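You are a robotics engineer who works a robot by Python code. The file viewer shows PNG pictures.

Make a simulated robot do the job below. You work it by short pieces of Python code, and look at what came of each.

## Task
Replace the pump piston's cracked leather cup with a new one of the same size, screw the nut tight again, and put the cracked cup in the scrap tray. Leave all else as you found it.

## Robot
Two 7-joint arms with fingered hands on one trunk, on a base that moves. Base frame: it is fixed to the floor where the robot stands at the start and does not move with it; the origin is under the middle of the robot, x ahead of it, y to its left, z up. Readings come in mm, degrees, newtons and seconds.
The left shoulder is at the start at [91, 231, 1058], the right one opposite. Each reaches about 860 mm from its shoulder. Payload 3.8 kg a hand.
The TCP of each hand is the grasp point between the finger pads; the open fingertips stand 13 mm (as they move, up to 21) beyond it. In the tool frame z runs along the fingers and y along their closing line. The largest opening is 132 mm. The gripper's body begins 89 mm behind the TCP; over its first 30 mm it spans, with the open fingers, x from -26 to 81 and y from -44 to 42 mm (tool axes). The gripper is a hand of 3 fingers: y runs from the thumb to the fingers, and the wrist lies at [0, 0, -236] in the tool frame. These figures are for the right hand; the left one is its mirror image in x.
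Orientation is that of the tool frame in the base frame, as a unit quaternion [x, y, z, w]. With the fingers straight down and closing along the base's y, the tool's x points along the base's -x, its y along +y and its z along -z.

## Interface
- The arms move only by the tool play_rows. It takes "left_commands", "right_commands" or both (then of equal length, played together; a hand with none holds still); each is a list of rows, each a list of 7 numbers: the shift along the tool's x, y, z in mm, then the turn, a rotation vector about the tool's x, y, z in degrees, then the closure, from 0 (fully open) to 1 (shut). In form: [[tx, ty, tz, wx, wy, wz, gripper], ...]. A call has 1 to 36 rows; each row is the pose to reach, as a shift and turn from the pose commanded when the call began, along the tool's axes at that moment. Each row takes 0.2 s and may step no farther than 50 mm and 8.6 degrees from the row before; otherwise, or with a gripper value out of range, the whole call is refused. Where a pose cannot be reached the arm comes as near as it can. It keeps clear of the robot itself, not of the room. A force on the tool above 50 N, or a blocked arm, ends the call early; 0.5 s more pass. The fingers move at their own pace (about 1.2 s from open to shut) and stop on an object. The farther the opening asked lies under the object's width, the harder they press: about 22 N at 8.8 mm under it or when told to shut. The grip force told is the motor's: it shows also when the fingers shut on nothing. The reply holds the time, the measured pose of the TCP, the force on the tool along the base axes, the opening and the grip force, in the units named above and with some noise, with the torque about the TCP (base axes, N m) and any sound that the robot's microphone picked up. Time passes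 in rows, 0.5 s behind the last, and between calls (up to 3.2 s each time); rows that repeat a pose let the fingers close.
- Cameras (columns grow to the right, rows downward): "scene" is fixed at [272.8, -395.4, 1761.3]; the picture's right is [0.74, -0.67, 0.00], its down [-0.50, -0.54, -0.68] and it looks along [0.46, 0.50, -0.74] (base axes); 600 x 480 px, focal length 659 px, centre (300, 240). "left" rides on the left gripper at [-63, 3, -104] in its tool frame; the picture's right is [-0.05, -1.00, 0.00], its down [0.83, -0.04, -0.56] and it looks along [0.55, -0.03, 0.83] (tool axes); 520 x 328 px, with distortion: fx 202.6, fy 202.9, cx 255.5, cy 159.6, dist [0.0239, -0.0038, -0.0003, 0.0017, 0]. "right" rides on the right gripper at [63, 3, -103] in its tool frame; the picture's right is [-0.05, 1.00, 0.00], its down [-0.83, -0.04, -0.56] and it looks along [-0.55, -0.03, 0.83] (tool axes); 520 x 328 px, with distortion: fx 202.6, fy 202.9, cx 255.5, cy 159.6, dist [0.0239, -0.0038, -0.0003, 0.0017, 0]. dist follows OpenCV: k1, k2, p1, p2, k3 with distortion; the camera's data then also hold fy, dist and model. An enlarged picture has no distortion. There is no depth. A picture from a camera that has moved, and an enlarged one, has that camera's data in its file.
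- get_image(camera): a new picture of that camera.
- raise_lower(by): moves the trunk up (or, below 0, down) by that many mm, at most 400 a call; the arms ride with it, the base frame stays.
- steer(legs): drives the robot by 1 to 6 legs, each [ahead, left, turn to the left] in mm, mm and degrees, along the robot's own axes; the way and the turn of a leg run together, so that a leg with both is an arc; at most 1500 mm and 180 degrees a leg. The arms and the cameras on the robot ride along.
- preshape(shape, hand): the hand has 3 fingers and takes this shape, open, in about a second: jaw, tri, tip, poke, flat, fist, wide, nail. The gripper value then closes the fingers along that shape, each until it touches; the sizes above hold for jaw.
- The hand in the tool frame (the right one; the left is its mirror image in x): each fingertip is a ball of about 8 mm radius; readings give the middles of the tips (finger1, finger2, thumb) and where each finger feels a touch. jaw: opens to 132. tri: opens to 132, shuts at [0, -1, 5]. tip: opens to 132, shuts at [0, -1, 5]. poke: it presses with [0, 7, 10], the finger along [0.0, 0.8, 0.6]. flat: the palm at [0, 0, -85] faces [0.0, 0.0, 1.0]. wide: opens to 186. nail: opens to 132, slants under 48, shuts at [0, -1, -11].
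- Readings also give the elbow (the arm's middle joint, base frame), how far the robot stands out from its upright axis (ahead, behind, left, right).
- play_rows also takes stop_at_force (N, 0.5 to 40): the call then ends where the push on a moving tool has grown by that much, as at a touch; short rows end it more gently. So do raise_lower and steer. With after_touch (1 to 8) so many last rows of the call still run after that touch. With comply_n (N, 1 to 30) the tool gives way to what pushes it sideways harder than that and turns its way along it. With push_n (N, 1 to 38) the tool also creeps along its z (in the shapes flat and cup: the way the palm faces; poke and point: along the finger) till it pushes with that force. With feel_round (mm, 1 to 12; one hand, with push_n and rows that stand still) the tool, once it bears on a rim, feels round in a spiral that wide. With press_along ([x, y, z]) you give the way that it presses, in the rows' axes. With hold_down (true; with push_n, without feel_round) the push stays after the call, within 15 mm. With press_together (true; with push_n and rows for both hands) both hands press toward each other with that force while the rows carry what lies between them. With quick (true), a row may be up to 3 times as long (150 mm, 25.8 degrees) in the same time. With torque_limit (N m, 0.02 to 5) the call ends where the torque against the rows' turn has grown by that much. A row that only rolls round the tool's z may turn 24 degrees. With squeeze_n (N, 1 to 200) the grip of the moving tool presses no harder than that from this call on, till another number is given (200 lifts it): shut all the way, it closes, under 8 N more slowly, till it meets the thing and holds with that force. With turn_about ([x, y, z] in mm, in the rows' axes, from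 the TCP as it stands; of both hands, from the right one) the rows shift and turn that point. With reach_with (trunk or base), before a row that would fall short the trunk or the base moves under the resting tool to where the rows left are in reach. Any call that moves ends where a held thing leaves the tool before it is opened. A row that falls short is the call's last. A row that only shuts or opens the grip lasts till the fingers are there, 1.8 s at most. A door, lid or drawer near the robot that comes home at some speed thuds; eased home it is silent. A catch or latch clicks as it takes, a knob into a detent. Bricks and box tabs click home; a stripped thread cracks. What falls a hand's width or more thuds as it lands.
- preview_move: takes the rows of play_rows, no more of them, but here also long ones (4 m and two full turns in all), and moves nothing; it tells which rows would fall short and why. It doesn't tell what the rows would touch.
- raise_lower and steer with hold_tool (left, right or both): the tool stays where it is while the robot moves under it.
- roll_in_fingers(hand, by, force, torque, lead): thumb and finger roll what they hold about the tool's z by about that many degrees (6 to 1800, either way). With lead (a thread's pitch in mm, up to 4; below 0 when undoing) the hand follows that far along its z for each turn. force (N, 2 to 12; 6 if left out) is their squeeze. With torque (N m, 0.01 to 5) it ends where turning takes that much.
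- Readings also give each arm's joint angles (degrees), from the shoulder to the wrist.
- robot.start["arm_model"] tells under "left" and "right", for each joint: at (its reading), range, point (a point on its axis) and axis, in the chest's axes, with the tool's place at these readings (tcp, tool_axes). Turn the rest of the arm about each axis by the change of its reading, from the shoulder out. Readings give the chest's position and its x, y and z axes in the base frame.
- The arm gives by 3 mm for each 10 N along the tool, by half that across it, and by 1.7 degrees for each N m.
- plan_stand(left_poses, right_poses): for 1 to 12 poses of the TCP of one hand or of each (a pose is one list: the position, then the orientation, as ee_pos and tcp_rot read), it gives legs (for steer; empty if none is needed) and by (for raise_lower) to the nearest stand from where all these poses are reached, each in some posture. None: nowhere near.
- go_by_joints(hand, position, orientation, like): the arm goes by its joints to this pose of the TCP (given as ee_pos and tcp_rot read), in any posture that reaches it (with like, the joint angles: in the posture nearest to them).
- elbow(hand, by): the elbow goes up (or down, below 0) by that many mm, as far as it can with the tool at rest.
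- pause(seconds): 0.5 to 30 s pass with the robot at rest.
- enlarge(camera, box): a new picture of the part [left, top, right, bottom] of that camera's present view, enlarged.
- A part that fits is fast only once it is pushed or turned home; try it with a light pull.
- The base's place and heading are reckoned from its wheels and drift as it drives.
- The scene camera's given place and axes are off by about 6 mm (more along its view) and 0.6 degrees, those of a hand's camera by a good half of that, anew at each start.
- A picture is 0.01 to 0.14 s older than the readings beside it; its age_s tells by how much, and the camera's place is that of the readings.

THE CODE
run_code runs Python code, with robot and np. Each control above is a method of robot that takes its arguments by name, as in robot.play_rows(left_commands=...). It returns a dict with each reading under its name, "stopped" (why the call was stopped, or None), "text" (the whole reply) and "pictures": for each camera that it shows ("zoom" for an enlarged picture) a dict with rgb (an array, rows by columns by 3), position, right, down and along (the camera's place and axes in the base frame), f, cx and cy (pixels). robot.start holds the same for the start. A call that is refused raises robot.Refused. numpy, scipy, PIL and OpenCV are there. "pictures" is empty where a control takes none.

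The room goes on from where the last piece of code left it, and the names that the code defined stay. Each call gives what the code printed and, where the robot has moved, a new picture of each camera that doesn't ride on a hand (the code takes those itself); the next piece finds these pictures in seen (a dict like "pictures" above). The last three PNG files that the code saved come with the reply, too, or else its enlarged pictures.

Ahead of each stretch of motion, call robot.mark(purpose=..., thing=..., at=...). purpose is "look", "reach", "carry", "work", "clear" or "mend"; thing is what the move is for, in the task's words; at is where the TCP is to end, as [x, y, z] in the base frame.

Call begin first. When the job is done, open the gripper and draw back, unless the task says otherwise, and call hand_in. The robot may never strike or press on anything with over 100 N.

Request:
begin()

```text
The code runs in /workdir/runs/start0.
clock: 0.0
left_ee_pos: [441.5, 189.3, 1157.3]
left_tcp_rot: [0.0, 1.0, 0.0, 0.0]
left_ft_force: [0.8, -0.7, 0.3]
left_torque: [0.02, 0.03, -0.01]
left_grip_width: 131.7
left_finger_force: 0.0
left_shape: jaw
left_fingertips: [[-11.7, 73.7, 5.0], [11.7, 72.9, 5.0], [0.7, -75.5, 3.8]]
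left_joint angles: [159.4, 70.6, -83.9, 88.1, -52.6, 115.2, -30.7]
left_elbow: [286.9, 401.7, 1251.0]
right_ee_pos: [280.3, -119.2, 1198.8]
right_tcp_rot: [0.001, 1.0, 0.001, 0.001]
right_ft_force: [-0.7, -0.2, -0.7]
right_torque: [0.01, 0.04, 0.04]
right_grip_width: 132.0
right_finger_force: 0.0
right_shape: jaw
right_fingertips: [[12.4, 74.2, 4.6], [-11.8, 73.5, 5.2], [0.6, -74.6, 4.0]]
right_joint angles: [166.8, 66.2, -68.3, 102.3, 146.6, -115.2, 1.1]
right_elbow: [266.5, -377.0, 1284.1]
trunk travel left (down, up): [-339.0, 143.0]
robot x, y, heading: [1.8, 4.8, 0.4]
stands out: [528.0, 280.0, 469.0, 449.0]
chest position: [49.5, 0.8, 1038.9]
chest axes: [[0.8666, 0.0, -0.499], [0.0, 1.0, 0.0], [0.499, 0.0, 0.8666]]
at 0 s; pictures: scene
```

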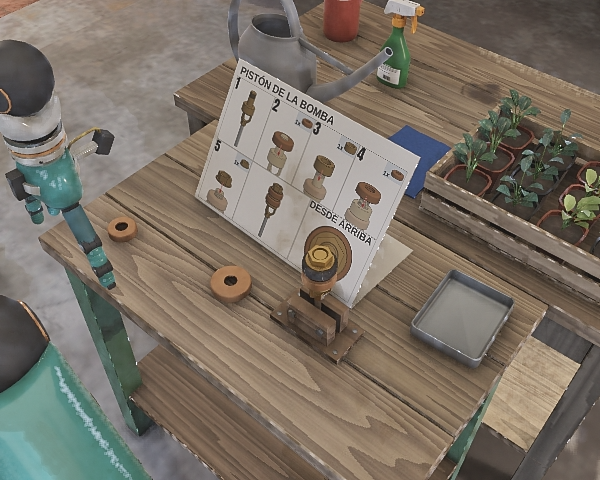

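```python
from PIL import Image
print(robot.start.keys())
for k,v in robot.start.items():
    if k not in ('pictures','text'): print(k,v)
print({k:(v if k!='rgb' else v.shape) for k,v in robot.start['pictures']['scene'].items()})
def save(p,name): Image.fromarray(np.array(p['rgb']).astype(np.uint8)).save(name)
z1=robot.enlarge(camera='scene',box=[190,50,430,310])
z2=robot.enlarge(camera='scene',box=[260,230,380,370])
z3=robot.enlarge(camera='scene',box=[90,190,270,320])
print(z1['text'])
```

```text
dict_keys(['stopped', 'text', 'clock', 'left_ee_pos', 'left_tcp_rot', 'left_ft_force', 'left_torque', 'left_grip_width', 'left_finger_force', 'left_shape', 'left_fingertips', 'left_joint angles', 'left_elbow', 'right_ee_pos', 'right_tcp_rot', 'right_ft_force', 'right_torque', 'right_grip_width', 'right_finger_force', 'right_shape', 'right_fingertips', 'right_joint angles', 'right_elbow', 'trunk travel left (down, up)', 'robot x, y, heading', 'stands out', 'chest position', 'chest axes', 'pictures', 'arm_model'])
stopped None
clock 0.0
left_ee_pos [441.5, 189.3, 1157.3]
left_tcp_rot [0.0, 1.0, 0.0, 0.0]
left_ft_force [0.8, -0.7, 0.3]
left_torque [0.02, 0.03, -0.01]
left_grip_width 131.7
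left_finger_force 0.0
left_shape jaw
left_fingertips [[-11.7, 73.7, 5.0], [11.7, 72.9, 5.0], [0.7, -75.5, 3.8]]
left_joint angles [159.4, 70.6, -83.9, 88.1, -52.6, 115.2, -30.7]
left_elbow [286.9, 401.7, 1251.0]
right_ee_pos [280.3, -119.2, 1198.8]
right_tcp_rot [0.001, 1.0, 0.001, 0.001]
right_ft_force [-0.7, -0.2, -0.7]
right_torque [0.01, 0.04, 0.04]
right_grip_width 132.0
right_finger_force 0.0
right_shape jaw
right_fingertips [[12.4, 74.2, 4.6], [-11.8, 73.5, 5.2], [0.6, -74.6, 4.0]]
right_joint angles [166.8, 66.2, -68.3, 102.3, 146.6, -115.2, 1.1]
right_elbow [266.5, -377.0, 1284.1]
trunk travel left (down, up) [-339.0, 143.0]
robot x, y, heading [1.8, 4.8, 0.4]
stands out [528.0, 280.0, 469.0, 449.0]
chest position [49.5, 0.8, 1038.9]
chest axes [[0.8666, 0.0, -0.499], [0.0, 1.0, 0.0], [0.499, 0.0, 0.8666]]
arm_model {'left': {'at': [159.42, 70.59, -83.91, 88.09, -52.62, 115.16, -30.67], 'range': [[-66.0, 170.0], [-23.0, 147.0], [-147.0, 147.0], [2.0, 144.0], [-164.0, 164.0], [-115.0, 115.0], [-172.0, 172.0]], 'point': [[20.0, 173.9, 0.0], [27.2, 231.2, 37.7], [47.4, 289.5, 112.2], [100.1, 401.7, 303.1], [124.0, 346.3, 382.4], [162.1, 188.9, 503.8], [189.6, 188.8, 456.2]], 'axis': [[0.0, -0.9553, -0.2955], [-0.9362, -0.1039, 0.3359], [-0.2096, -0.6021, -0.7704], [0.9608, 0.0193, -0.2765], [-0.1882, 0.7777, -0.5998], [0.745, 0.511, 0.4288], [-0.4992, 0.0008, 0.8665]], 'slides': [False, False, False, False, False, False, False], 'tcp': [280.1, 188.7, 299.0], 'tool_axes': [[-0.8665, -0.0011, -0.4992], [-0.0006, 1.0, -0.0012], [0.4992, -0.0008, -0.8665]]}, 'right': {'at': [166.76, 66.16, -68.3, 102.31, 146.64, -115.17, 1.08], 'range': [[-66.0, 170.0], [-23.0, 147.0], [-147.0, 147.0], [2.0, 144.0], [-164.0, 164.0], [-115.0, 115.0], [-172.0, 172.0]], 'point': [[20.0, -173.9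, 0.0], [24.7, -231.0, 38.5], [39.2, -282.5, 119.1], [67.2, -378.5, 323.5], [48.7, -302.7, 385.5], [2.8, -119.7, 458.8], [30.3, -119.6, 411.2]], 'axis': [[0.0, -0.9553, 0.2955], [0.9734, -0.0677, -0.2188], [0.1503, -0.5318, 0.8334], [-0.9683, -0.2492, 0.0156], [-0.2268, 0.9041, 0.3621], [0.8662, 0.0173, 0.4994], [0.4995, 0.002, -0.8663]], 'slides': [False, False, False, False, False, False, False], 'tcp': [120.9, -119.3, 254.1], 'tool_axes': [[-0.8663, 0.0015, -0.4995], [0.0003, 1.0, 0.0024], [0.4995, 0.002, -0.8663]]}}
{'position': array([ 272.8, -395.4, 1761.3]), 'right': array([ 0.7383, -0.6745,  0.    ]), 'down': array([-0.4975, -0.5445, -0.6753]), 'along': array([ 0.4555,  0.4986, -0.7375]), 'f': 659.4, 'cx': 300.0, 'cy': 240.0, 'age_s': 0.057, 'rgb': (480, 600, 3)}
1.85 times; it has an f, cx and cy of its own
at 0 s; pictures: 002_zoom.png, 003_zoom.png, 004_zoom.png
```

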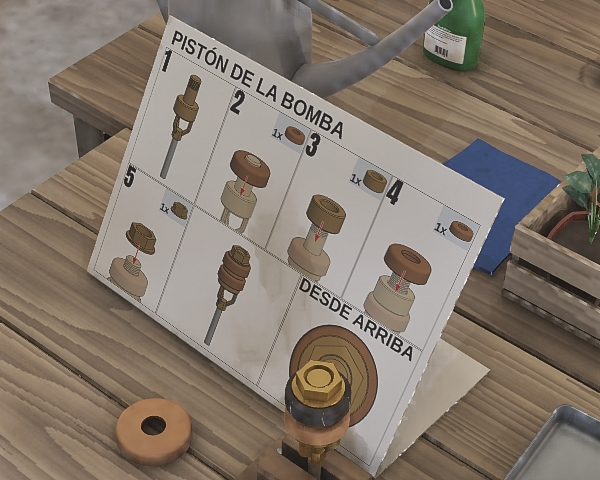

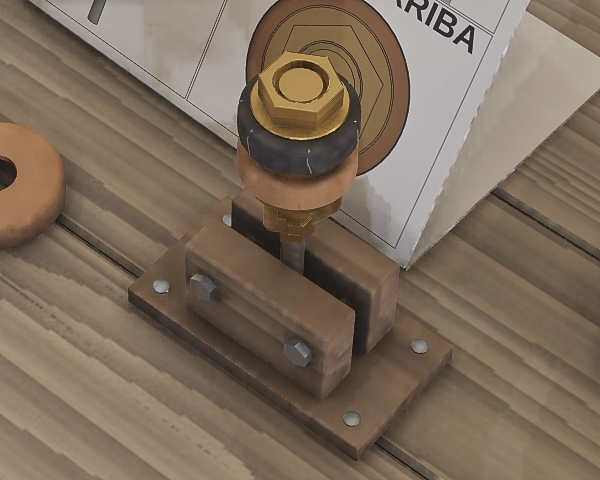

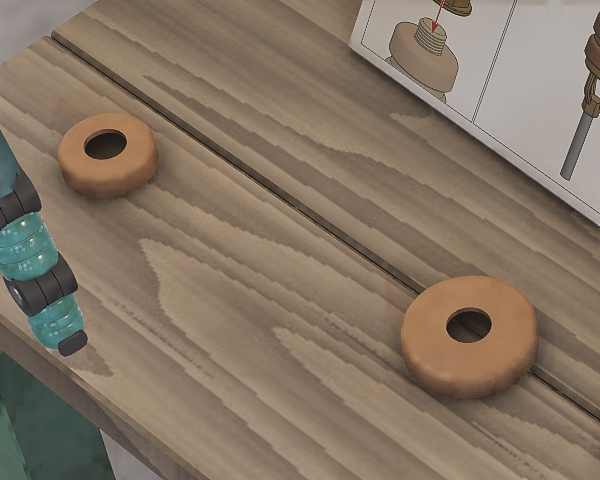

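```python
zs={}
zs['pist']=robot.enlarge(camera='scene',box=[275,235,365,315])['pictures']['zoom']
zs['card1']=robot.enlarge(camera='scene',box=[220,70,340,190])['pictures']['zoom']
zs['card2']=robot.enlarge(camera='scene',box=[300,130,420,250])['pictures']['zoom']
```

```text
at 0 s; pictures: 005_zoom.png, 006_zoom.png, 007_zoom.png
```

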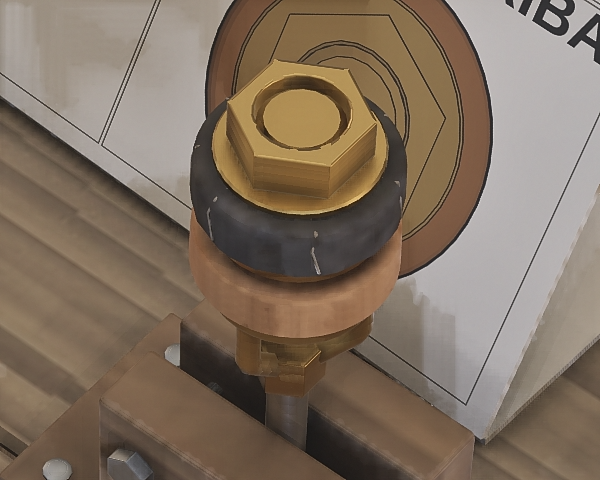

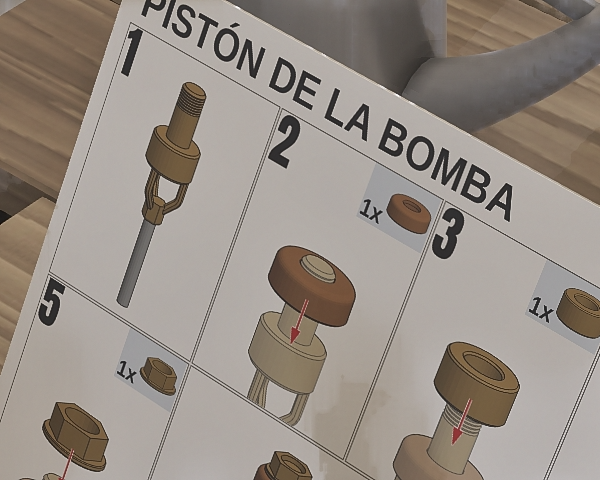

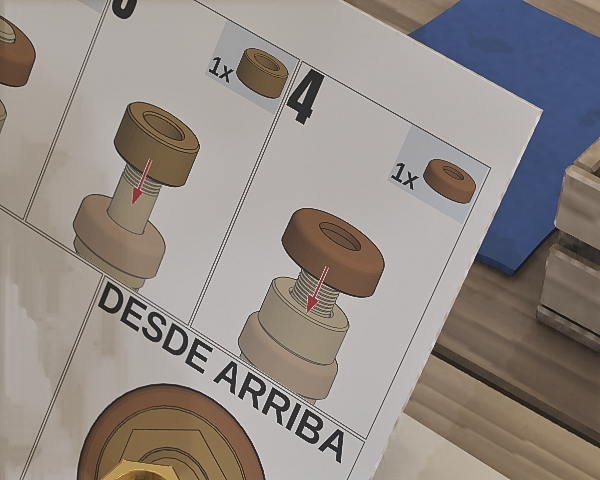

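```python
L0=robot.get_image(camera='left'); R0=robot.get_image(camera='right')
print(L0['text']);print(L0['pictures'].keys())
L0=L0['pictures']['left']; R0=R0['pictures']['right']
for p in (L0,R0): print({k:(v if k!='rgb' else v.shape) for k,v in p.items()})
def save2(p,name,s=2):
    im=Image.fromarray(np.array(p['rgb']).astype(np.uint8)); im.resize((im.width*s,im.height*s),Image.LANCZOS).save(name)
save2(L0,'L0.png');save2(R0,'R0.png')
zs['card3']=robot.enlarge(camera='scene',box=[190,130,320,260])['pictures']['zoom']
save(zs['card3'],'c3.png')
```

```text
taken
dict_keys(['left'])
{'position': array([ 503.3,  191.5, 1259.1]), 'right': array([ 5.320e-02, -9.986e-01,  5.000e-04]), 'down': array([-0.8305, -0.044 ,  0.5552]), 'along': array([-0.5544, -0.03  , -0.8317]), 'f': 202.6, 'cx': 255.5, 'cy': 159.6, 'fy': 202.9, 'dist': array([ 0.0239, -0.0038, -0.0003,  0.0017,  0.    ]), 'model': 'radial', 'age_s': 0.029, 'rgb': (328, 520, 3)}
{'position': array([ 216.7, -115.1, 1300.8]), 'right': array([0.0532, 0.9986, 0.0015]), 'down': array([ 0.8308, -0.0451,  0.5546]), 'along': array([ 0.5539, -0.0283, -0.8321]), 'f': 202.6, 'cx': 255.5, 'cy': 159.6, 'fy': 202.9, 'dist': array([ 0.0239, -0.0038, -0.0003,  0.0017,  0.    ]), 'model': 'radial', 'age_s': 0.019, 'rgb': (328, 520, 3)}
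at 0 s; pictures: L0.png, R0.png, c3.png
```

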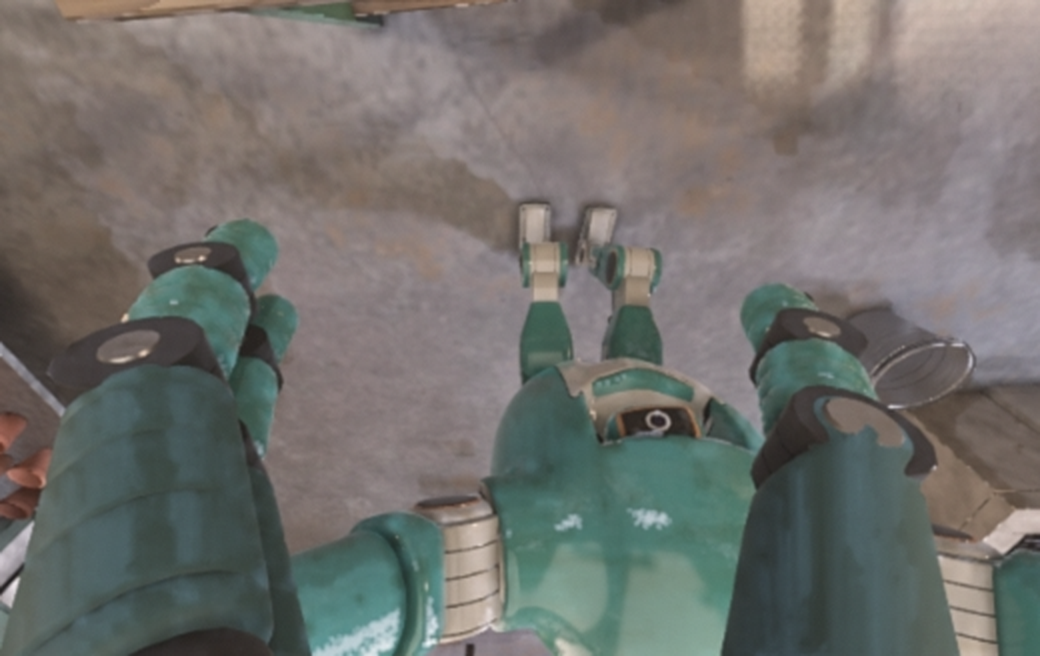

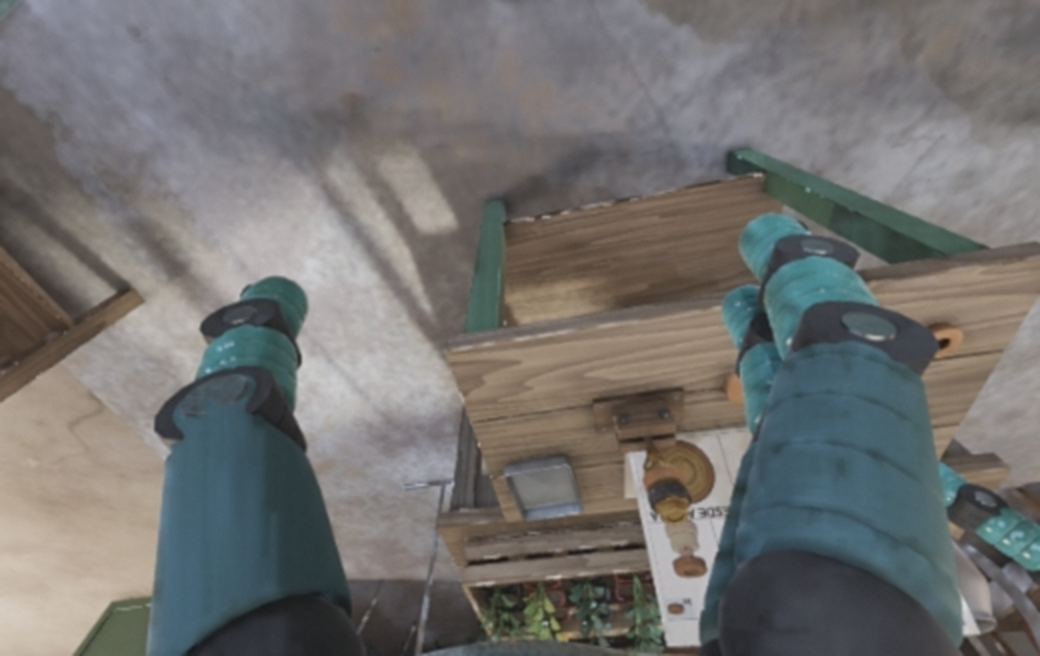

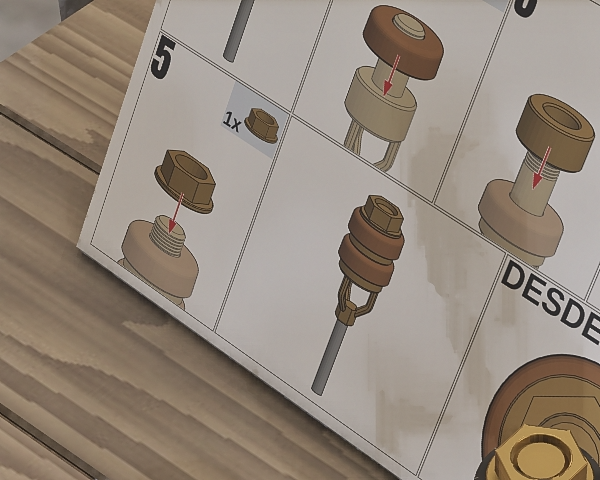

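```python
zs['r_pist']=robot.enlarge(camera='right',box=[290,185,380,275])['pictures']['zoom']
zs['r_cup']=robot.enlarge(camera='right',box=[440,140,510,200])['pictures']['zoom']
zs['r_tray']=robot.enlarge(camera='right',box=[235,210,315,275])['pictures']['zoom']
for k in ('r_pist','r_cup','r_tray','pist'): print(k,{k:(v if k!='rgb' else v.shape) for k,v in zs[k].items()})
```

```text
r_pist {'position': array([ 216.7, -115.1, 1300.8]), 'right': array([0.0532, 0.9986, 0.0015]), 'down': array([ 0.8308, -0.0451,  0.5546]), 'along': array([ 0.5539, -0.0283, -0.8321]), 'f': 743.6, 'cx': -28.5, 'cy': -92.2, 'age_s': 0.019, 'rgb': (327, 520, 3)}
r_cup {'position': array([ 216.7, -115.1, 1300.8]), 'right': array([0.0532, 0.9986, 0.0015]), 'down': array([ 0.8308, -0.0451,  0.5546]), 'along': array([ 0.5539, -0.0283, -0.8321]), 'f': 1129.9, 'cx': -930.4, 'cy': 106.5, 'age_s': 0.019, 'rgb': (327, 520, 3)}
r_tray {'position': array([ 216.7, -115.1, 1300.8]), 'right': array([0.0532, 0.9986, 0.0015]), 'down': array([ 0.8308, -0.0451,  0.5546]), 'along': array([ 0.5539, -0.0283, -0.8321]), 'f': 1030.6, 'cx': 161.4, 'cy': -255.0, 'age_s': 0.019, 'rgb': (327, 520, 3)}
pist {'position': array([ 272.8, -395.4, 1761.3]), 'right': array([ 0.7383, -0.6745,  0.    ]), 'down': array([-0.4975, -0.5445, -0.6753]), 'along': array([ 0.4555,  0.4986, -0.7375]), 'f': 3956.4, 'cx': 180.0, 'cy': 30.0, 'age_s': 0.057, 'rgb': (480, 600, 3)}
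at 0 s; pictures: 011_zoom.png, 012_zoom.png, 013_zoom.png
```

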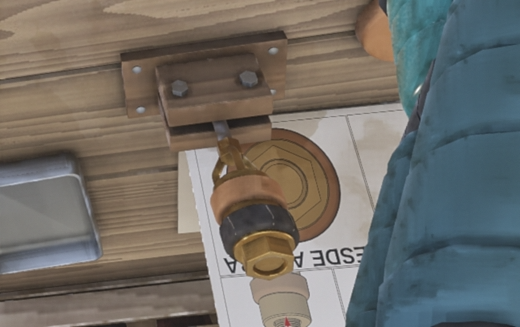

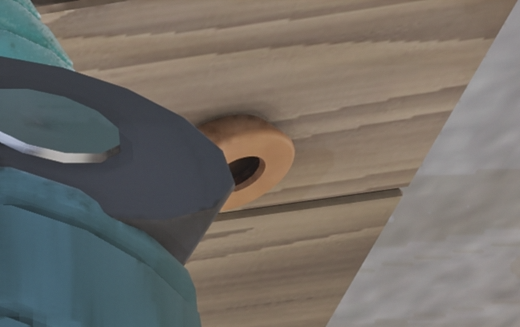

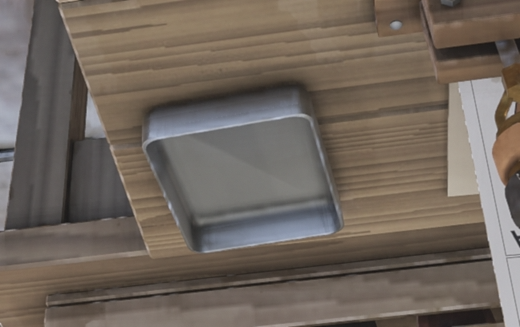

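```python
import cv2
from scipy.spatial.transform import Rotation as Rot
def ray(p,u,v):
    if 'dist' in p and p['dist'] is not None:
        K=np.array([[p['f'],0,p['cx']],[0,p.get('fy',p['f']),p['cy']],[0,0,1.]])
        x,y=cv2.undistortPoints(np.array([[[u,v]]],float),K,np.array(p['dist'],float))[0,0]
    else: x,y=(u-p['cx'])/p['f'],(v-p['cy'])/p['f']
    d=np.array(p['along'])+x*np.array(p['right'])+y*np.array(p['down'])
    return np.array(p['position'],float),d/np.linalg.norm(d)
def tri(*obs):
    A=np.zeros((3,3));b=np.zeros(3);rs=[ray(*o) for o in obs]
    for o,d in rs:
        M=np.eye(3)-np.outer(d,d);A+=M;b+=M@o
    X=np.linalg.solve(A,b)
    return X.round(1),[round(float(np.linalg.norm(np.cross(X-o,d))),1) for o,d in rs]
def onz(p,u,v,z):
    o,d=ray(p,u,v);return o+d*(z-o[2])/d[2]
def proj(p,X):
    d=np.array(X,float)-np.array(p['position'],float)
    x,y,zz=d@np.array(p['right']),d@np.array(p['down']),d@np.array(p['along'])
    if 'dist' in p:
        K=np.array([[p['f'],0,p['cx']],[0,p.get('fy',p['f']),p['cy']],[0,0,1.]])
        return cv2.projectPoints(np.array([[x,y,zz]]),np.zeros(3),np.zeros(3),K,np.array(p['dist'],float))[0].ravel()
    return np.array([p['cx']+p['f']*x/zz,p['cy']+p['f']*y/zz])
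S0=robot.start['pictures']['scene']
Z2=z2['pictures']['zoom'];Z3=z3['pictures']['zoom'];Z1=z1['pictures']['zoom']
print('nut',tri((zs['pist'],301.5,112.5),(zs['r_pist'],268,264)))
print('rivet near-left',tri((Z2,161,286),(zs['r_pist'],273,51)))
print('rivet near-right',tri((Z2,352,418),(zs['r_pist'],137,70)))
print('rivet far-right',tri((Z2,419,346),(zs['r_pist'],141,109)))
print('bolt l',tri((Z2,200,289),(zs['r_pist'],249,78)))
print('bolt r',tri((Z2,296,354),(zs['r_pist'],179,88)))
print('small cup',tri((Z3,105.5,144),(zs['r_cup'],241,174)))
print('table corner',tri((S0,39,237),(R0,520,123)))
```

```text
nut (array([750.7,  78.6, 991.9]), [3.0, 3.0])
rivet near-left (array([710.1, 134.4, 816.6]), [3.3, 3.3])
rivet near-right (array([726.3,  12.2, 817.6]), [2.3, 2.3])
rivet far-right (array([782.1,  20.6, 815.2]), [2.5, 2.5])
bolt l (array([708.1, 102. , 849.3]), [2.8, 2.8])
bolt r (array([716.1,  42. , 850.2]), [2.4, 2.4])
small cup (array([625.9, 514.7, 805.2]), [4.2, 4.2])
table corner (array([515.9, 690. , 710.2]), [12.2, 12.2])
at 0 s; pictures: none, as the robot has not moved
```

```python
zs['big']=robot.enlarge(camera='scene',box=[190,250,290,330])['pictures']['zoom']
zs['small']=robot.enlarge(camera='scene',box=[72,190,172,270])['pictures']['zoom']
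zs['tray']=robot.enlarge(camera='scene',box=[395,255,535,380])['pictures']['zoom']
for k in ('big','small','tray'): print(k,zs[k]['f'],zs[k]['cx'],zs[k]['cy'])
```

```text
big 3956.4 660.0 -60.0
small 3956.4 1368.0 300.0
tray 2532.1 -333.6 -57.6
at 0 s; pictures: 014_zoom.png, 015_zoom.png, 016_zoom.png
```

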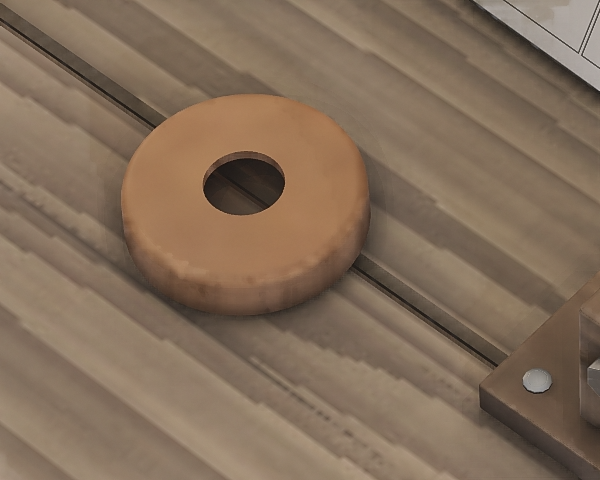

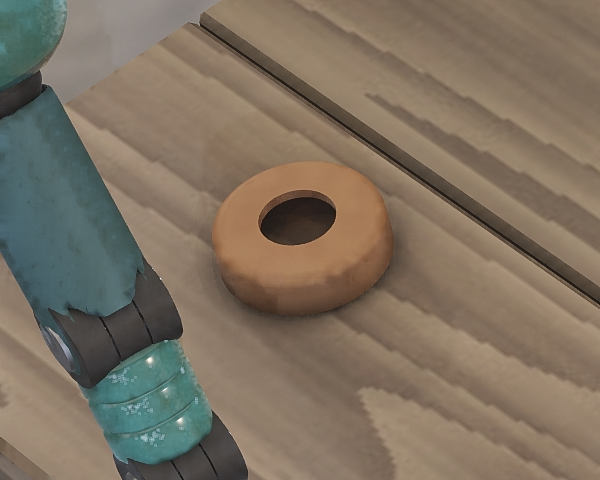

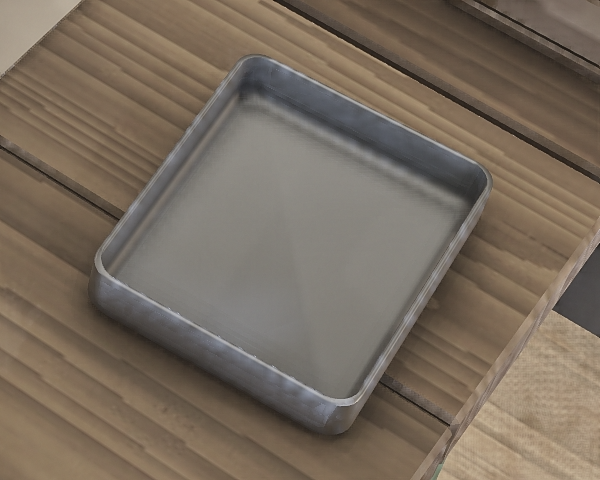

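```python
def diam(p,uvl,uvr,C):
    out=0
    for uv in (uvl,uvr):
        o,d=ray(p,*uv); n=np.cross(d,[0,0,1.]);n/=np.linalg.norm(n)
        out+=abs((C-o)@n)
    return out
for zt in (815,825):
    Cb=onz(zs['big'],244,183,zt);Cs=onz(zs['small'],297.5,217.5,zt)
    print(zt,'big',Cb.round(1),diam(zs['big'],(121,205),(370,205),Cb),diam(zs['big'],(203,183),(285,183),Cb))
    print(zt,'small',Cs.round(1),diam(zs['small'],(213,250),(393,230),Cs),diam(zs['small'],(259,222),(336,213),Cs))
N=np.array([750.7,78.6,991.9])
print('old',diam(zs['pist'],(190,175),(408,175),N),'lower',diam(zs['pist'],(190,245),(402,245),N),'stud',diam(zs['pist'],(264,116),(340,116),N),'hole',diam(zs['pist'],(251,112),(352,112),N),'flange',diam(zs['pist'],(212,145),(389,145),N))
hexv=[(275,61),(348,69),(377,121),(329,167),(254,155),(227,101)]
H=np.array([onz(zs['pist'],u,v,991.9) for u,v in hexv]);c=H.mean(0);print(c)
for h in H: print(np.linalg.norm(h-c).round(1),np.degrees(np.arctan2(*(h-c)[[1,0]])).round(1))
for uv in [(247,52),(497,172),(348,410),(92,268)]: print('tray',onz(zs['tray'],*uv,835).round(0))
print('tray tri',tri((zs['tray'],250,56),(zs['r_tray'],341,231)),tri((zs['tray'],490,177),(zs['r_tray'],194,251)),tri((zs['tray'],346,404),(zs['r_tray'],145,143)),tri((zs['tray'],97,266),(zs['r_tray'],308,116)))
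for uv in [(39,237),(430,478),(547,307)]: print('table',onz(S0,*uv,806).round(0))
for uv in [(195,196),(351,308),(412,251)]: print('card foot',onz(S0,*uv,806).round(0))
print('card top right',tri((S0,420,156),(R0,334,322)))
```

```text
815 big [694.7 255.8 815. ] 75.80928563141791 24.831720799566654
815 small [620.9 510.4 815. ] 57.50887640876832 24.503770218604686
825 big [690.3 248.9 825. ] 75.00817302831717 24.56931225259883
825 small [617.2 500.8 825. ] 56.90115289182057 24.244827280650462
old 57.034777627184354 lower 56.60635173400979 stud 19.56675210530957 hole 25.972298163380678 flange 45.92569102310826
[751.84424496  82.29717423 991.9       ]
18.9 68.0
19.4 7.9
19.6 -51.5
19.8 -113.0
19.3 -172.9
19.7 126.5
tray [1002.   -8.  835.]
tray [1030. -131.  835.]
tray [ 877. -163.  835.]
tray [852. -41. 835.]
tray tri (array([1001.4,  -11.6,  833.1]), [1.5, 1.5]) (array([1028.2, -130.1,  830. ]), [1.0, 1.0]) (array([ 879.3, -160.9,  833. ]), [1.1, 1.1]) (array([856.1, -41.8, 831.7]), [1.0, 1.0])
table [488. 604. 806.]
table [ 683. -231.  806.]
table [1080. -170.  806.]
card foot [785. 491. 806.]
card foot [819.  67. 806.]
card foot [1003.   83.  806.]
card top right (array([ 977.1,   82.4, 1057.7]), [2.6, 2.6])
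at 0 s; pictures: none, as the robot has not moved
```

```python
from scipy.optimize import least_squares
AM=robot.start['arm_model']
def fk(hand,q):
    m=AM[hand];R=np.eye(3);t=np.zeros(3);pts=[]
    for i in range(7):
        a=np.array(m['axis'][i]);a=a/np.linalg.norm(a);p=np.array(m['point'][i])
        pts.append(R@p+t)
        Ri=Rot.from_rotvec(a*np.radians(q[i]-m['at'][i])).as_matrix()
        t=R@(p-Ri@p)+t;R=R@Ri
    return R@np.array(m['tcp'])+t,R@np.array(m['tool_axes']).T,pts
st=robot.start
C=np.array(st['chest axes']).T;cp=np.array(st['chest position'])
for h in ('left','right'):
    p,R,pts=fk(h,st[h+'_joint angles']);print(C@p+cp,(C@R).round(2),[ (C@x+cp).round(0) for x in pts])
def Rdown(yaw,tilt=0,tdir=0):
    # yaw: turn of the straight-down hand about base z; tilt: fingers lean toward heading tdir
    R=Rot.from_euler('z',yaw,degrees=True)*Rot.from_quat([0,1,0,0])
    ax=np.array([np.sin(np.radians(tdir)),-np.cos(np.radians(tdir)),0])
    return Rot.from_rotvec(ax*np.radians(tilt))*R
def pose(p,R): return list(map(float,p))+list(map(float,R.as_quat()))
r=robot.plan_stand(left_poses=[pose([751,80,965],Rdown(0)),pose([751,80,1040],Rdown(0)),pose([617,501,820],Rdown(0)),pose([915,-85,825],Rdown(0))],right_poses=[pose([751,80,990],Rdown(0)),pose([751,80,1060],Rdown(0))])
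print(r)
r=robot.plan_stand(left_poses=[pose([751,80,965],Rdown(0)),pose([751,80,1040],Rdown(0)),pose([617,501,820],Rdown(0))],right_poses=[pose([751,80,990],Rdown(0)),pose([751,80,1060],Rdown(0)),pose([915,-85,825],Rdown(0))])
print(r)
for uv in [(39,237),(150,322),(250,397),(355,476)]: print('front edge',onz(S0,*uv,806).round(0))
print(onz(R0,224,175,806),onz(R0,500,127,806))
print('toes',onz(L0,267,102,30),onz(L0,301,104,30))
```

```text
[ 441.29101843  189.65562505 1158.145028  ] [[-1. -0. -0.]
 [-0.  1. -0.]
 [ 0. -0. -1.]] [array([  67.,  175., 1029.]), array([  92.,  232., 1058.]), array([ 147.,  290., 1112.]), array([ 288.,  403., 1252.]), array([ 348.,  347., 1308.]), array([ 441.,  190., 1395.]), array([ 441.,  190., 1340.])]
[ 281.1607794  -118.75014195 1199.02582402] [[-1.  0.  0.]
 [ 0.  1.  0.]
 [-0.  0. -1.]] [array([  67., -173., 1029.]), array([  90., -230., 1060.]), array([ 143., -282., 1123.]), array([ 269., -378., 1286.]), array([ 284., -302., 1349.]), array([ 281., -119., 1435.]), array([ 281., -119., 1380.])]
{'stopped': None, 'text': 'legs: [[375.0, 75.0, 0.0], [0.0, 0.0, -30.0]]\nby: 100.0', 'legs': [[375.0, 75.0, 0.0], [0.0, 0.0, -30.0]], 'by': 100.0, 'pictures': {}}
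{'stopped': None, 'text': 'legs: [[375.0, 75.0, 0.0]]\nby: 0.0', 'legs': [[375.0, 75.0, 0.0]], 'by': 0.0, 'pictures': {}}
front edge [488. 604. 806.]
front edge [535. 284. 806.]
front edge [572.  51. 806.]
front edge [ 604. -154.  806.]
[ 597.81997782 -232.19639604  806.        ] [479.50058119 503.76848846 806.        ]
toes [110.30046591  99.58952221  30.        ] [ 108.44860682 -110.03296994   30.        ]
at 0 s; pictures: scene
```

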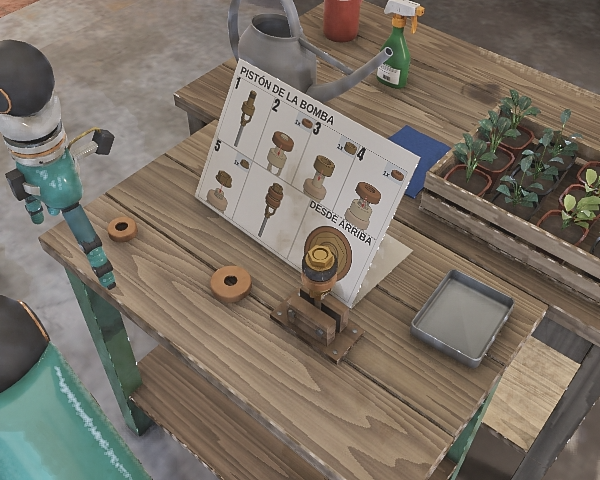

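```python
def ik(hand,p,R,C,cp,q0,w=0.02):
    rg=np.array(AM[hand]['range']);mid=rg.mean(1);half=(rg[:,1]-rg[:,0])/2
    pc=C.T@(np.array(p)-cp);Rc=C.T@R.as_matrix()
    def f(q):
        pp,RR,_=fk(hand,q)
        return np.r_[pp-pc,Rot.from_matrix(RR.T@Rc).as_rotvec()*300,3*((q-mid)/half)[:6]**3]
    s=least_squares(f,np.clip(q0,rg[:,0]+.1,rg[:,1]-.1),bounds=(rg[:,0],rg[:,1]))
    return s.x,np.linalg.norm(s.fun[:6]),C@fk(hand,s.x)[2][3]+cp
def chest(bx,by,hd,pitch,cx,cz):
    Rb=Rot.from_euler('z',hd,degrees=True).as_matrix()
    return Rb@Rot.from_euler('y',pitch,degrees=True).as_matrix(),np.array([bx,by,0])+Rb@np.array([cx,0,cz])
for name,ch in (('by0',chest(370,70,-15,30,48,1039)),('by100',chest(370,70,-15,12,20,1139))):
    print(name)
    for h,p,R in [('right',[751,80,990],Rdown(0)),('right',[751,80,1060],Rdown(0)),('right',[640,-170,1060],Rdown(0)),('left',[751,80,965],Rdown(-30)),('left',[751,80,1040],Rdown(-30)),('left',[925,-88,820],Rdown(-30)),('left',[925,-88,1030],Rdown(-30)),('left',[617,501,820],Rdown(0))]:
        q,e,el=ik(h,p,R,*ch,np.array(st[h+'_joint angles']));print(h,p,q.round(0),round(e,1),el.round(0))
```

```text
by0
right [751, 80, 990] [144.  28. -72.  93. 115. -95.  -6.] 0.0 [ 692. -211. 1189.]
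right [751, 80, 1060] [ 150.   28.  -69.   85.  120. -101.  -10.] 0.0 [ 676. -200. 1223.]
right [640, -170, 1060] [ 143.   78.  -61.  125.  133. -105.  -17.] 0.0 [ 537. -433. 1199.]
left [751, 80, 965] [137.  68. -73. 126. -62.  92. -15.] 0.0 [ 801.  374. 1177.]
left [751, 80, 1040] [144.  68. -70. 118. -54. 100. -18.] 0.0 [ 787.  369. 1208.]
left [925, -88, 820] [127.  34. -90.  71. -77.  82. -42.] 0.0 [ 833.  194. 1093.]
left [925, -88, 1030] [147.  32. -90.  53. -62. 100. -52.] 0.0 [ 790.  171. 1202.]
left [617, 501, 820] [ 67. 147. -90. 140. -77.  42. -71.] 74.0 [ 506.  523. 1242.]
by100
right [751, 80, 990] [121.  23. -82.  95. 108. -81.  -9.] 0.0 [ 676. -207. 1261.]
right [751, 80, 1060] [127.  25. -78.  91. 115. -87. -12.] 0.0 [ 661. -205. 1299.]
right [640, -170, 1060] [120.  76. -77. 133. 120. -87. -23.] 0.0 [ 501. -435. 1297.]
left [751, 80, 965] [114.  61. -88. 127. -76.  76. -18.] 0.0 [ 784.  371. 1264.]
left [751, 80, 1040] [122.  64. -85. 123. -64.  82. -22.] 0.0 [ 764.  377. 1304.]
left [925, -88, 820] [100.  20. -91.  55. -81.  74. -51.] 0.0 [ 797.  171. 1134.]
left [925, -88, 1030] [122.  26. -95.  54. -62.  87. -54.] 0.0 [ 778.  172. 1266.]
left [617, 501, 820] [  25.  136.  -83.  141. -103.   18.  -49.] 0.1 [ 535.  534. 1342.]
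at 0 s; pictures: none, as the robot has not moved
```

```python
tasks=[('right',[751,80,990],Rdown(0)),('right',[751,80,1050],Rdown(0)),('left',[751,80,965],Rdown(-30)),('left',[751,80,1040],Rdown(-30)),('left',[920,-85,820],Rdown(-30)),('left',[920,-85,950],Rdown(-30)),('left',[617,501,820],Rdown(0)),('left',[617,501,920],Rdown(0))]
res=[]
for (pitch,cx,cz) in ((30,48,1039),(12,20,1139),(3,0,1182)):
  for bx in (300,340,380):
    for by in (-60,-10,40):
      for hd in (-20,-10,0):
        ch=chest(bx,by,hd,pitch,cx,cz);mm=999;ee=0
        for h,p,R in tasks:
            q,e,el=ik(h,p,R,*ch,np.array(st[h+'_joint angles']));rg=np.array(AM[h]['range'])
            mm=min(mm,np.min(np.minimum(q-rg[:,0],rg[:,1]-q)[:6]));ee=max(ee,e)
            if ee>3:break
        if ee<3: res.append((round(mm,1),cz,bx,by,hd))
for r in sorted(res,reverse=True)[:25]:print(r)
```

```text
(np.float64(26.3), 1182, 340, -60, 0)
(np.float64(19.9), 1182, 380, -60, 0)
(np.float64(19.0), 1182, 380, -10, 0)
(np.float64(18.2), 1139, 340, -60, 0)
(np.float64(17.9), 1182, 300, -60, -10)
(np.float64(17.9), 1139, 340, -10, 0)
(np.float64(17.1), 1139, 300, -60, 0)
(np.float64(14.9), 1182, 340, -60, -10)
(np.float64(14.1), 1182, 340, -10, -10)
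(np.float64(12.0), 1139, 380, -60, 0)
(np.float64(11.2), 1139, 380, -10, 0)
(np.float64(11.0), 1182, 340, 40, -10)
(np.float64(10.7), 1139, 300, -60, -10)
(np.float64(10.4), 1039, 300, -10, 0)
(np.float64(10.4), 1039, 300, -60, 0)
(np.float64(10.0), 1182, 380, -60, -10)
(np.float64(9.8), 1139, 300, -10, -10)
(np.float64(8.6), 1182, 380, -10, -10)
(np.float64(8.3), 1182, 300, -10, -20)
(np.float64(7.9), 1182, 300, 40, -20)
(np.float64(7.2), 1139, 380, 40, 0)
(np.float64(6.9), 1182, 340, -60, -20)
(np.float64(6.8), 1182, 380, 40, -10)
(np.float64(5.0), 1139, 340, -60, -10)
(np.float64(4.9), 1039, 340, 40, 0)
at 0 s; pictures: none, as the robot has not moved
```

```python
robot.mark(purpose='reach',thing='nut',at=[630,-164,1335])
r=robot.raise_lower(by=135);print(r['text'])
r=robot.steer(legs=[[348,-52,0]]);print(r['text']);print(r['pictures'].keys())
cur=r
L1=robot.get_image(camera='left')['pictures']['left'];R1=robot.get_image(camera='right')['pictures']['right']
save2(L1,'L1.png');save2(R1,'R1.png')
```

```text
clock: 2.8
left_ee_pos: [441.2, 188.4, 1290.5]
left_tcp_rot: [0.0, 1.0, -0.001, 0.0]
left_ft_force: [-0.5, 0.2, -0.5]
left_torque: [0.01, 0.0, -0.01]
left_grip_width: 131.7
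left_finger_force: 0.0
left_shape: jaw
left_fingertips: [[-11.7, 73.7, 5.0], [11.7, 72.9, 5.0], [0.7, -75.5, 3.8]]
left_joint angles: [127.9, 60.2, -76.0, 75.5, -60.4, 115.2, -39.4]
left_elbow: [251.3, 375.8, 1389.1]
right_ee_pos: [281.9, -119.7, 1333.6]
right_tcp_rot: [0.001, 1.0, 0.0, 0.0]
right_ft_force: [0.0, -0.4, 0.3]
right_torque: [-0.02, 0.01, 0.0]
right_grip_width: 132.0
right_finger_force: 0.0
right_shape: jaw
right_fingertips: [[12.4, 74.2, 4.6], [-11.8, 73.5, 5.2], [0.6, -74.6, 4.0]]
right_joint angles: [136.0, 61.4, -64.5, 96.6, 138.2, -115.3, -8.3]
right_elbow: [223.2, -372.9, 1422.9]
trunk travel left (down, up): [-474.0, 8.0]
robot x, y, heading: [1.9, 4.8, 0.4]
stands out: [529.0, 280.0, 443.0, 443.0]
chest position: [-13.9, 1.1, 1179.5]
chest axes: [[0.9891, 0.0, -0.1476], [0.0, 1.0, 0.0], [0.1476, 0.0, 0.9891]]
clock: 5.7
left_ee_pos: [786.5, 138.5, 1293.0]
left_tcp_rot: [-0.001, 1.0, -0.001, 0.001]
left_ft_force: [-0.4, 0.0, 0.2]
left_torque: [0.0, 0.0, 0.03]
left_grip_width: 131.7
left_finger_force: 0.2
left_shape: jaw
left_fingertips: [[-11.7, 73.7, 5.0], [11.7, 72.9, 5.0], [0.7, -75.5, 3.8]]
left_joint angles: [128.0, 60.2, -76.0, 75.5, -60.4, 115.3, -39.4]
left_elbow: [597.2, 326.0, 1388.6]
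right_ee_pos: [626.4, -169.4, 1333.4]
right_tcp_rot: [-0.001, 1.0, 0.001, 0.0]
right_ft_force: [0.4, 0.1, -0.1]
right_torque: [-0.03, -0.02, -0.03]
right_grip_width: 132.0
right_finger_force: 0.0
right_shape: jaw
right_fingertips: [[12.4, 74.2, 4.6], [-11.8, 73.5, 5.2], [0.6, -74.6, 4.0]]
right_joint angles: [136.2, 61.4, -64.5, 96.7, 138.2, -115.3, -8.3]
right_elbow: [570.0, -421.3, 1423.0]
trunk travel left (down, up): [-476.0, 5.0]
robot x, y, heading: [347.1, -50.4, 0.2]
stands out: [527.0, 280.0, 443.0, 443.0]
chest position: [334.2, -51.4, 1179.5]
chest axes: [[0.9892, 0.0023, -0.1462], [-0.0024, 1.0, 0.0], [0.1462, 0.0004, 0.9892]]
dict_keys([])
at 6 s; pictures: scene, L1.png, R1.png
```

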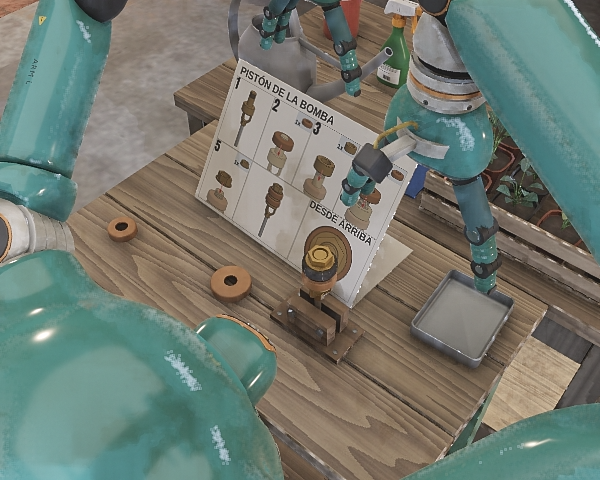

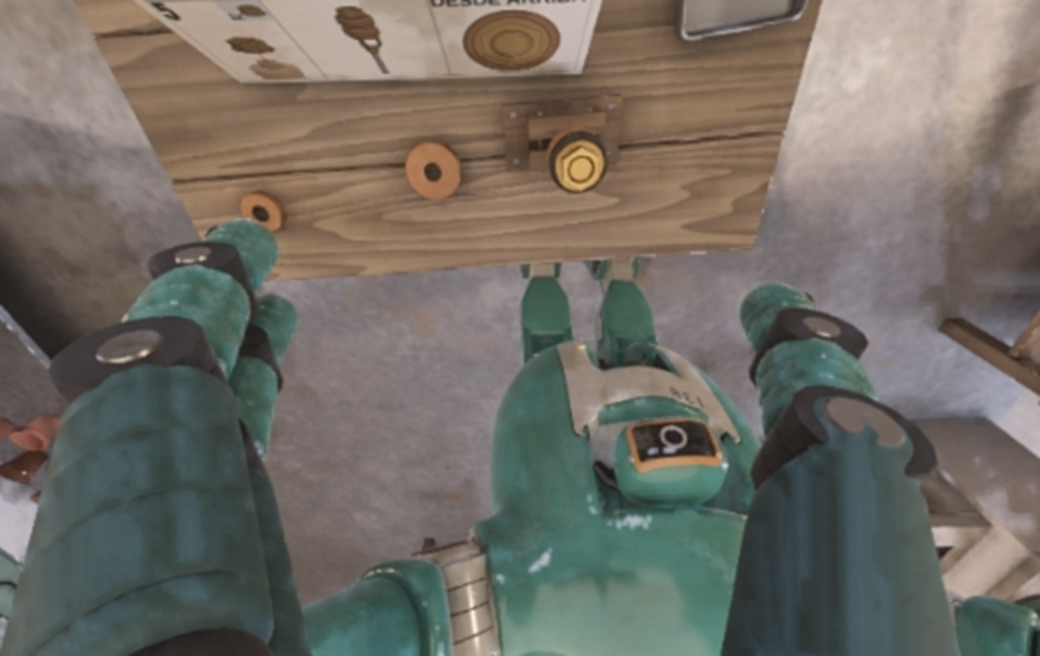

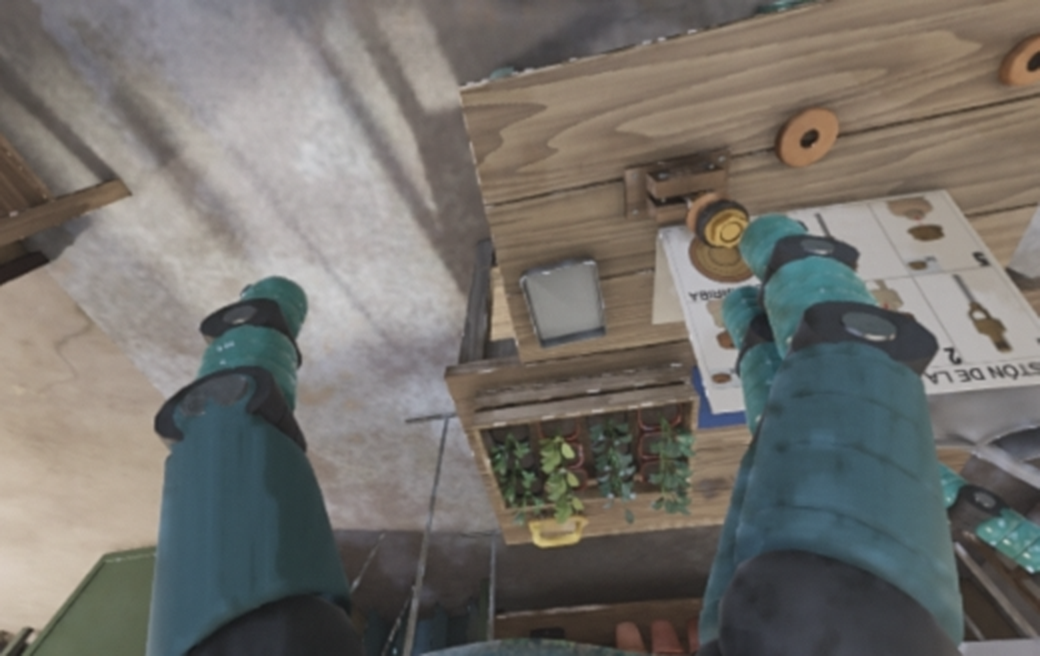

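```python
def zoom(cam,box,name=None,s=2):
    p=robot.enlarge(camera=cam,box=[int(b) for b in box])['pictures']['zoom']
    if name: save2(p,name,s)
    return p
zs['L1n']=zoom('left',[245,40,331,104],'a.png')
zs['R1n']=zoom('right',[305,70,391,130],'b.png')
zs['L1s']=zoom('left',[88,78,174,132],'c.png')
print(zs['L1n']['f'],zs['R1n']['f'])
```

```text
1047.9 1111.3
at 6 s; pictures: a.png, b.png, c.png
```

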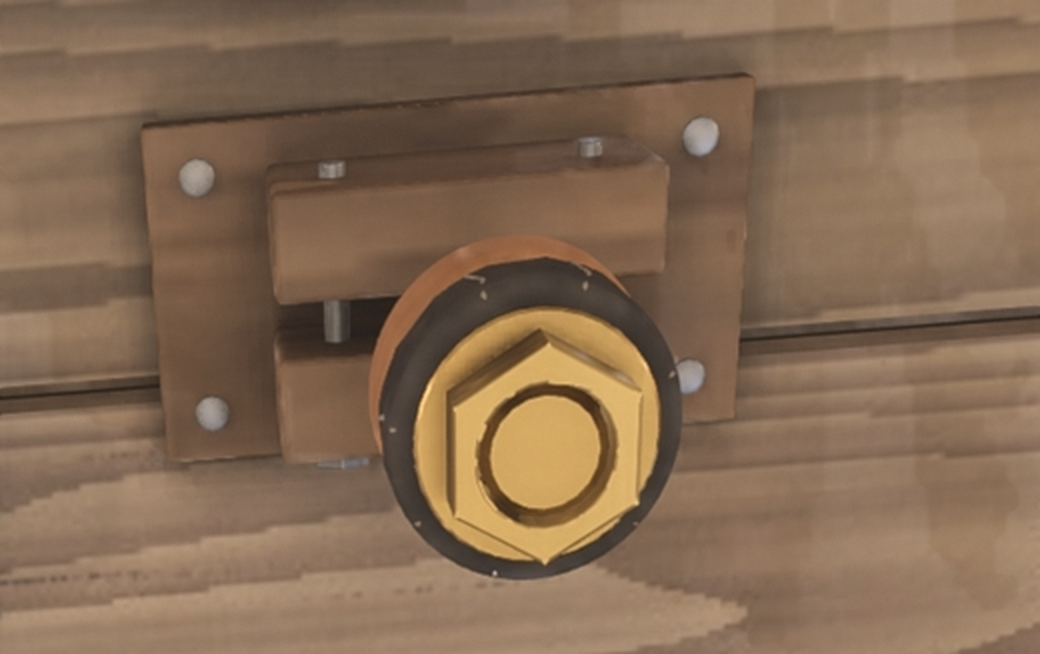

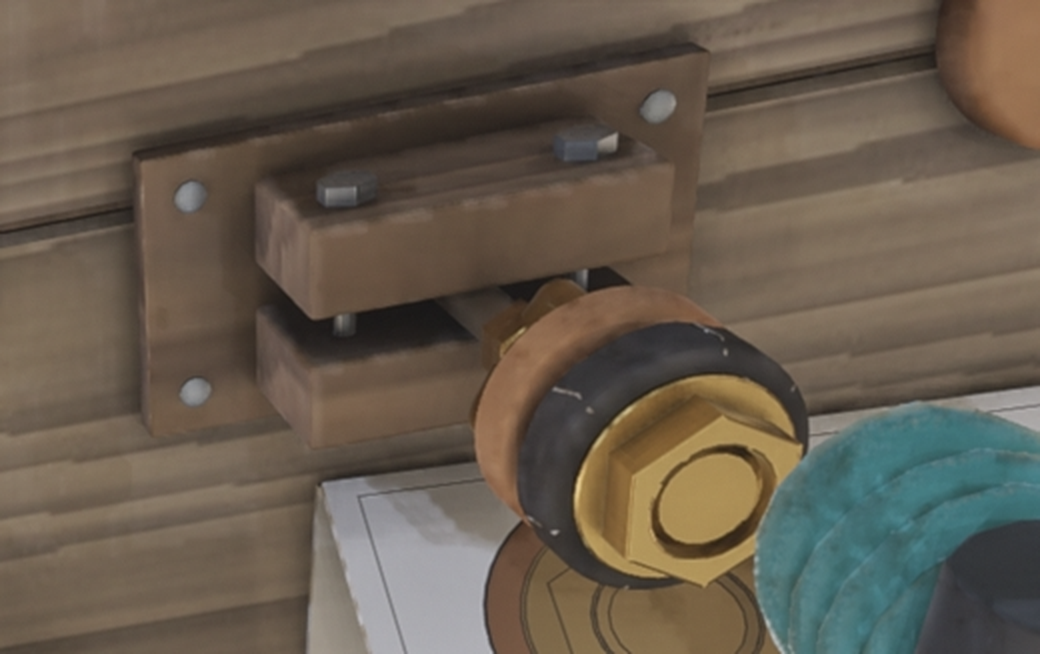

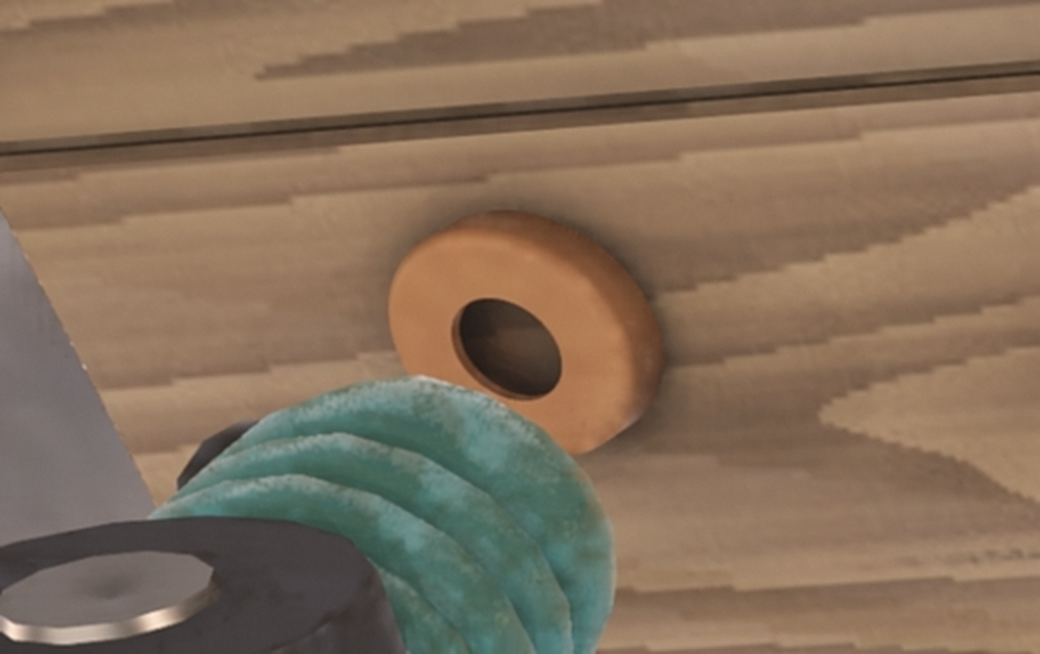

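```python
def h2(u,v): return ((u+.5)/2-.5,(v+.5)/2-.5)
print('nut',tri((zs['L1n'],*h2(546,453)),(zs['R1n'],*h2(713,501))))
print('nut3',tri((zs['L1n'],*h2(546,453)),(zs['R1n'],*h2(713,501)),(zs['pist'],301.5,112.5),(zs['r_pist'],268,264)))
print('riv NL',tri((zs['L1n'],*h2(212,413)),(zs['R1n'],*h2(658,105))))
print('riv NR',tri((zs['L1n'],*h2(687,376)),(zs['R1n'],*h2(190,196))))
print('riv FR',tri((zs['L1n'],*h2(701,135)),(zs['R1n'],*h2(195,391))))
print('small',tri((zs['L1s'],*h2(507,349)),(R1,*h2(1038,62))),tri((zs['L1s'],*h2(507,349)),(zs['small'],297.5,217.5)))
hv=[(543,341),(640,391),(637,503),(545,561),(453,515),(453,406)]
H=np.array([onz(zs['L1n'],*h2(u,v),992) for u,v in hv]);c=H.mean(0);print(c)
for h in H: print(np.linalg.norm(h-c).round(1),np.degrees(np.arctan2(*(h-c)[[1,0]])).round(1))
# heights on the stack from the first scene zoom
def zat(p,u,v,C,r):
    o,d=ray(p,u,v)
    a=d[:2]@d[:2];b=2*d[:2]@(o[:2]-C[:2]);c=(o[:2]-C[:2])@(o[:2]-C[:2])-r*r
    t=(-b-np.sqrt(b*b-4*a*c))/(2*a);return (o+t*d).round(1)
Ns=onz(zs['pist'],301.7,112.3,992)
for name,uv,rr in [('hex top',(329,167),19.5),('hex bottom',(329,198),19.5),('flange top edge',(300,210),23),('flange bottom',(300,215),23),('cup shoulder',(298,243),28.5),('cup lip',(298,277),28.5),('lower shoulder',(296,303),28.3),('lower lip',(296,338),28.3)]:
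    print(name,zat(zs['pist'],*uv,Ns,rr))
```

```text
nut (array([754.3,  72.9, 996.8]), [3.7, 3.7])
nut3 (array([752.6,  76. , 992.7]), [7.2, 1.5, 5.5, 3.1])
riv NL (array([718.3, 130.1, 814.6]), [3.6, 3.6])
riv NR (array([735.1,   7. , 818.6]), [3.7, 3.7])
riv FR (array([790.4,  14.6, 818.4]), [4.4, 4.4])
small (array([623.6, 500.6, 810.3]), [2.0, 2.0]) (array([622.5, 504.1, 813. ]), [6.4, 6.4])
[755.73352421  69.70216846 992.        ]
19.9 9.7
19.8 -52.4
20.2 -112.8
19.8 -171.5
19.8 127.2
19.7 67.4
hex top [744.2  64.1 991.7]
hex bottom [744.6  64.  979.2]
flange top edge [735.7  65.6 980.1]
flange bottom [735.8  65.6 978.1]
cup shoulder [731.7  61.9 973.5]
cup lip [731.9  61.7 959.6]
lower shoulder [731.8  62.  948.5]
lower lip [732.1  61.8 933.7]
at 6 s; pictures: none, as the robot has not moved
```

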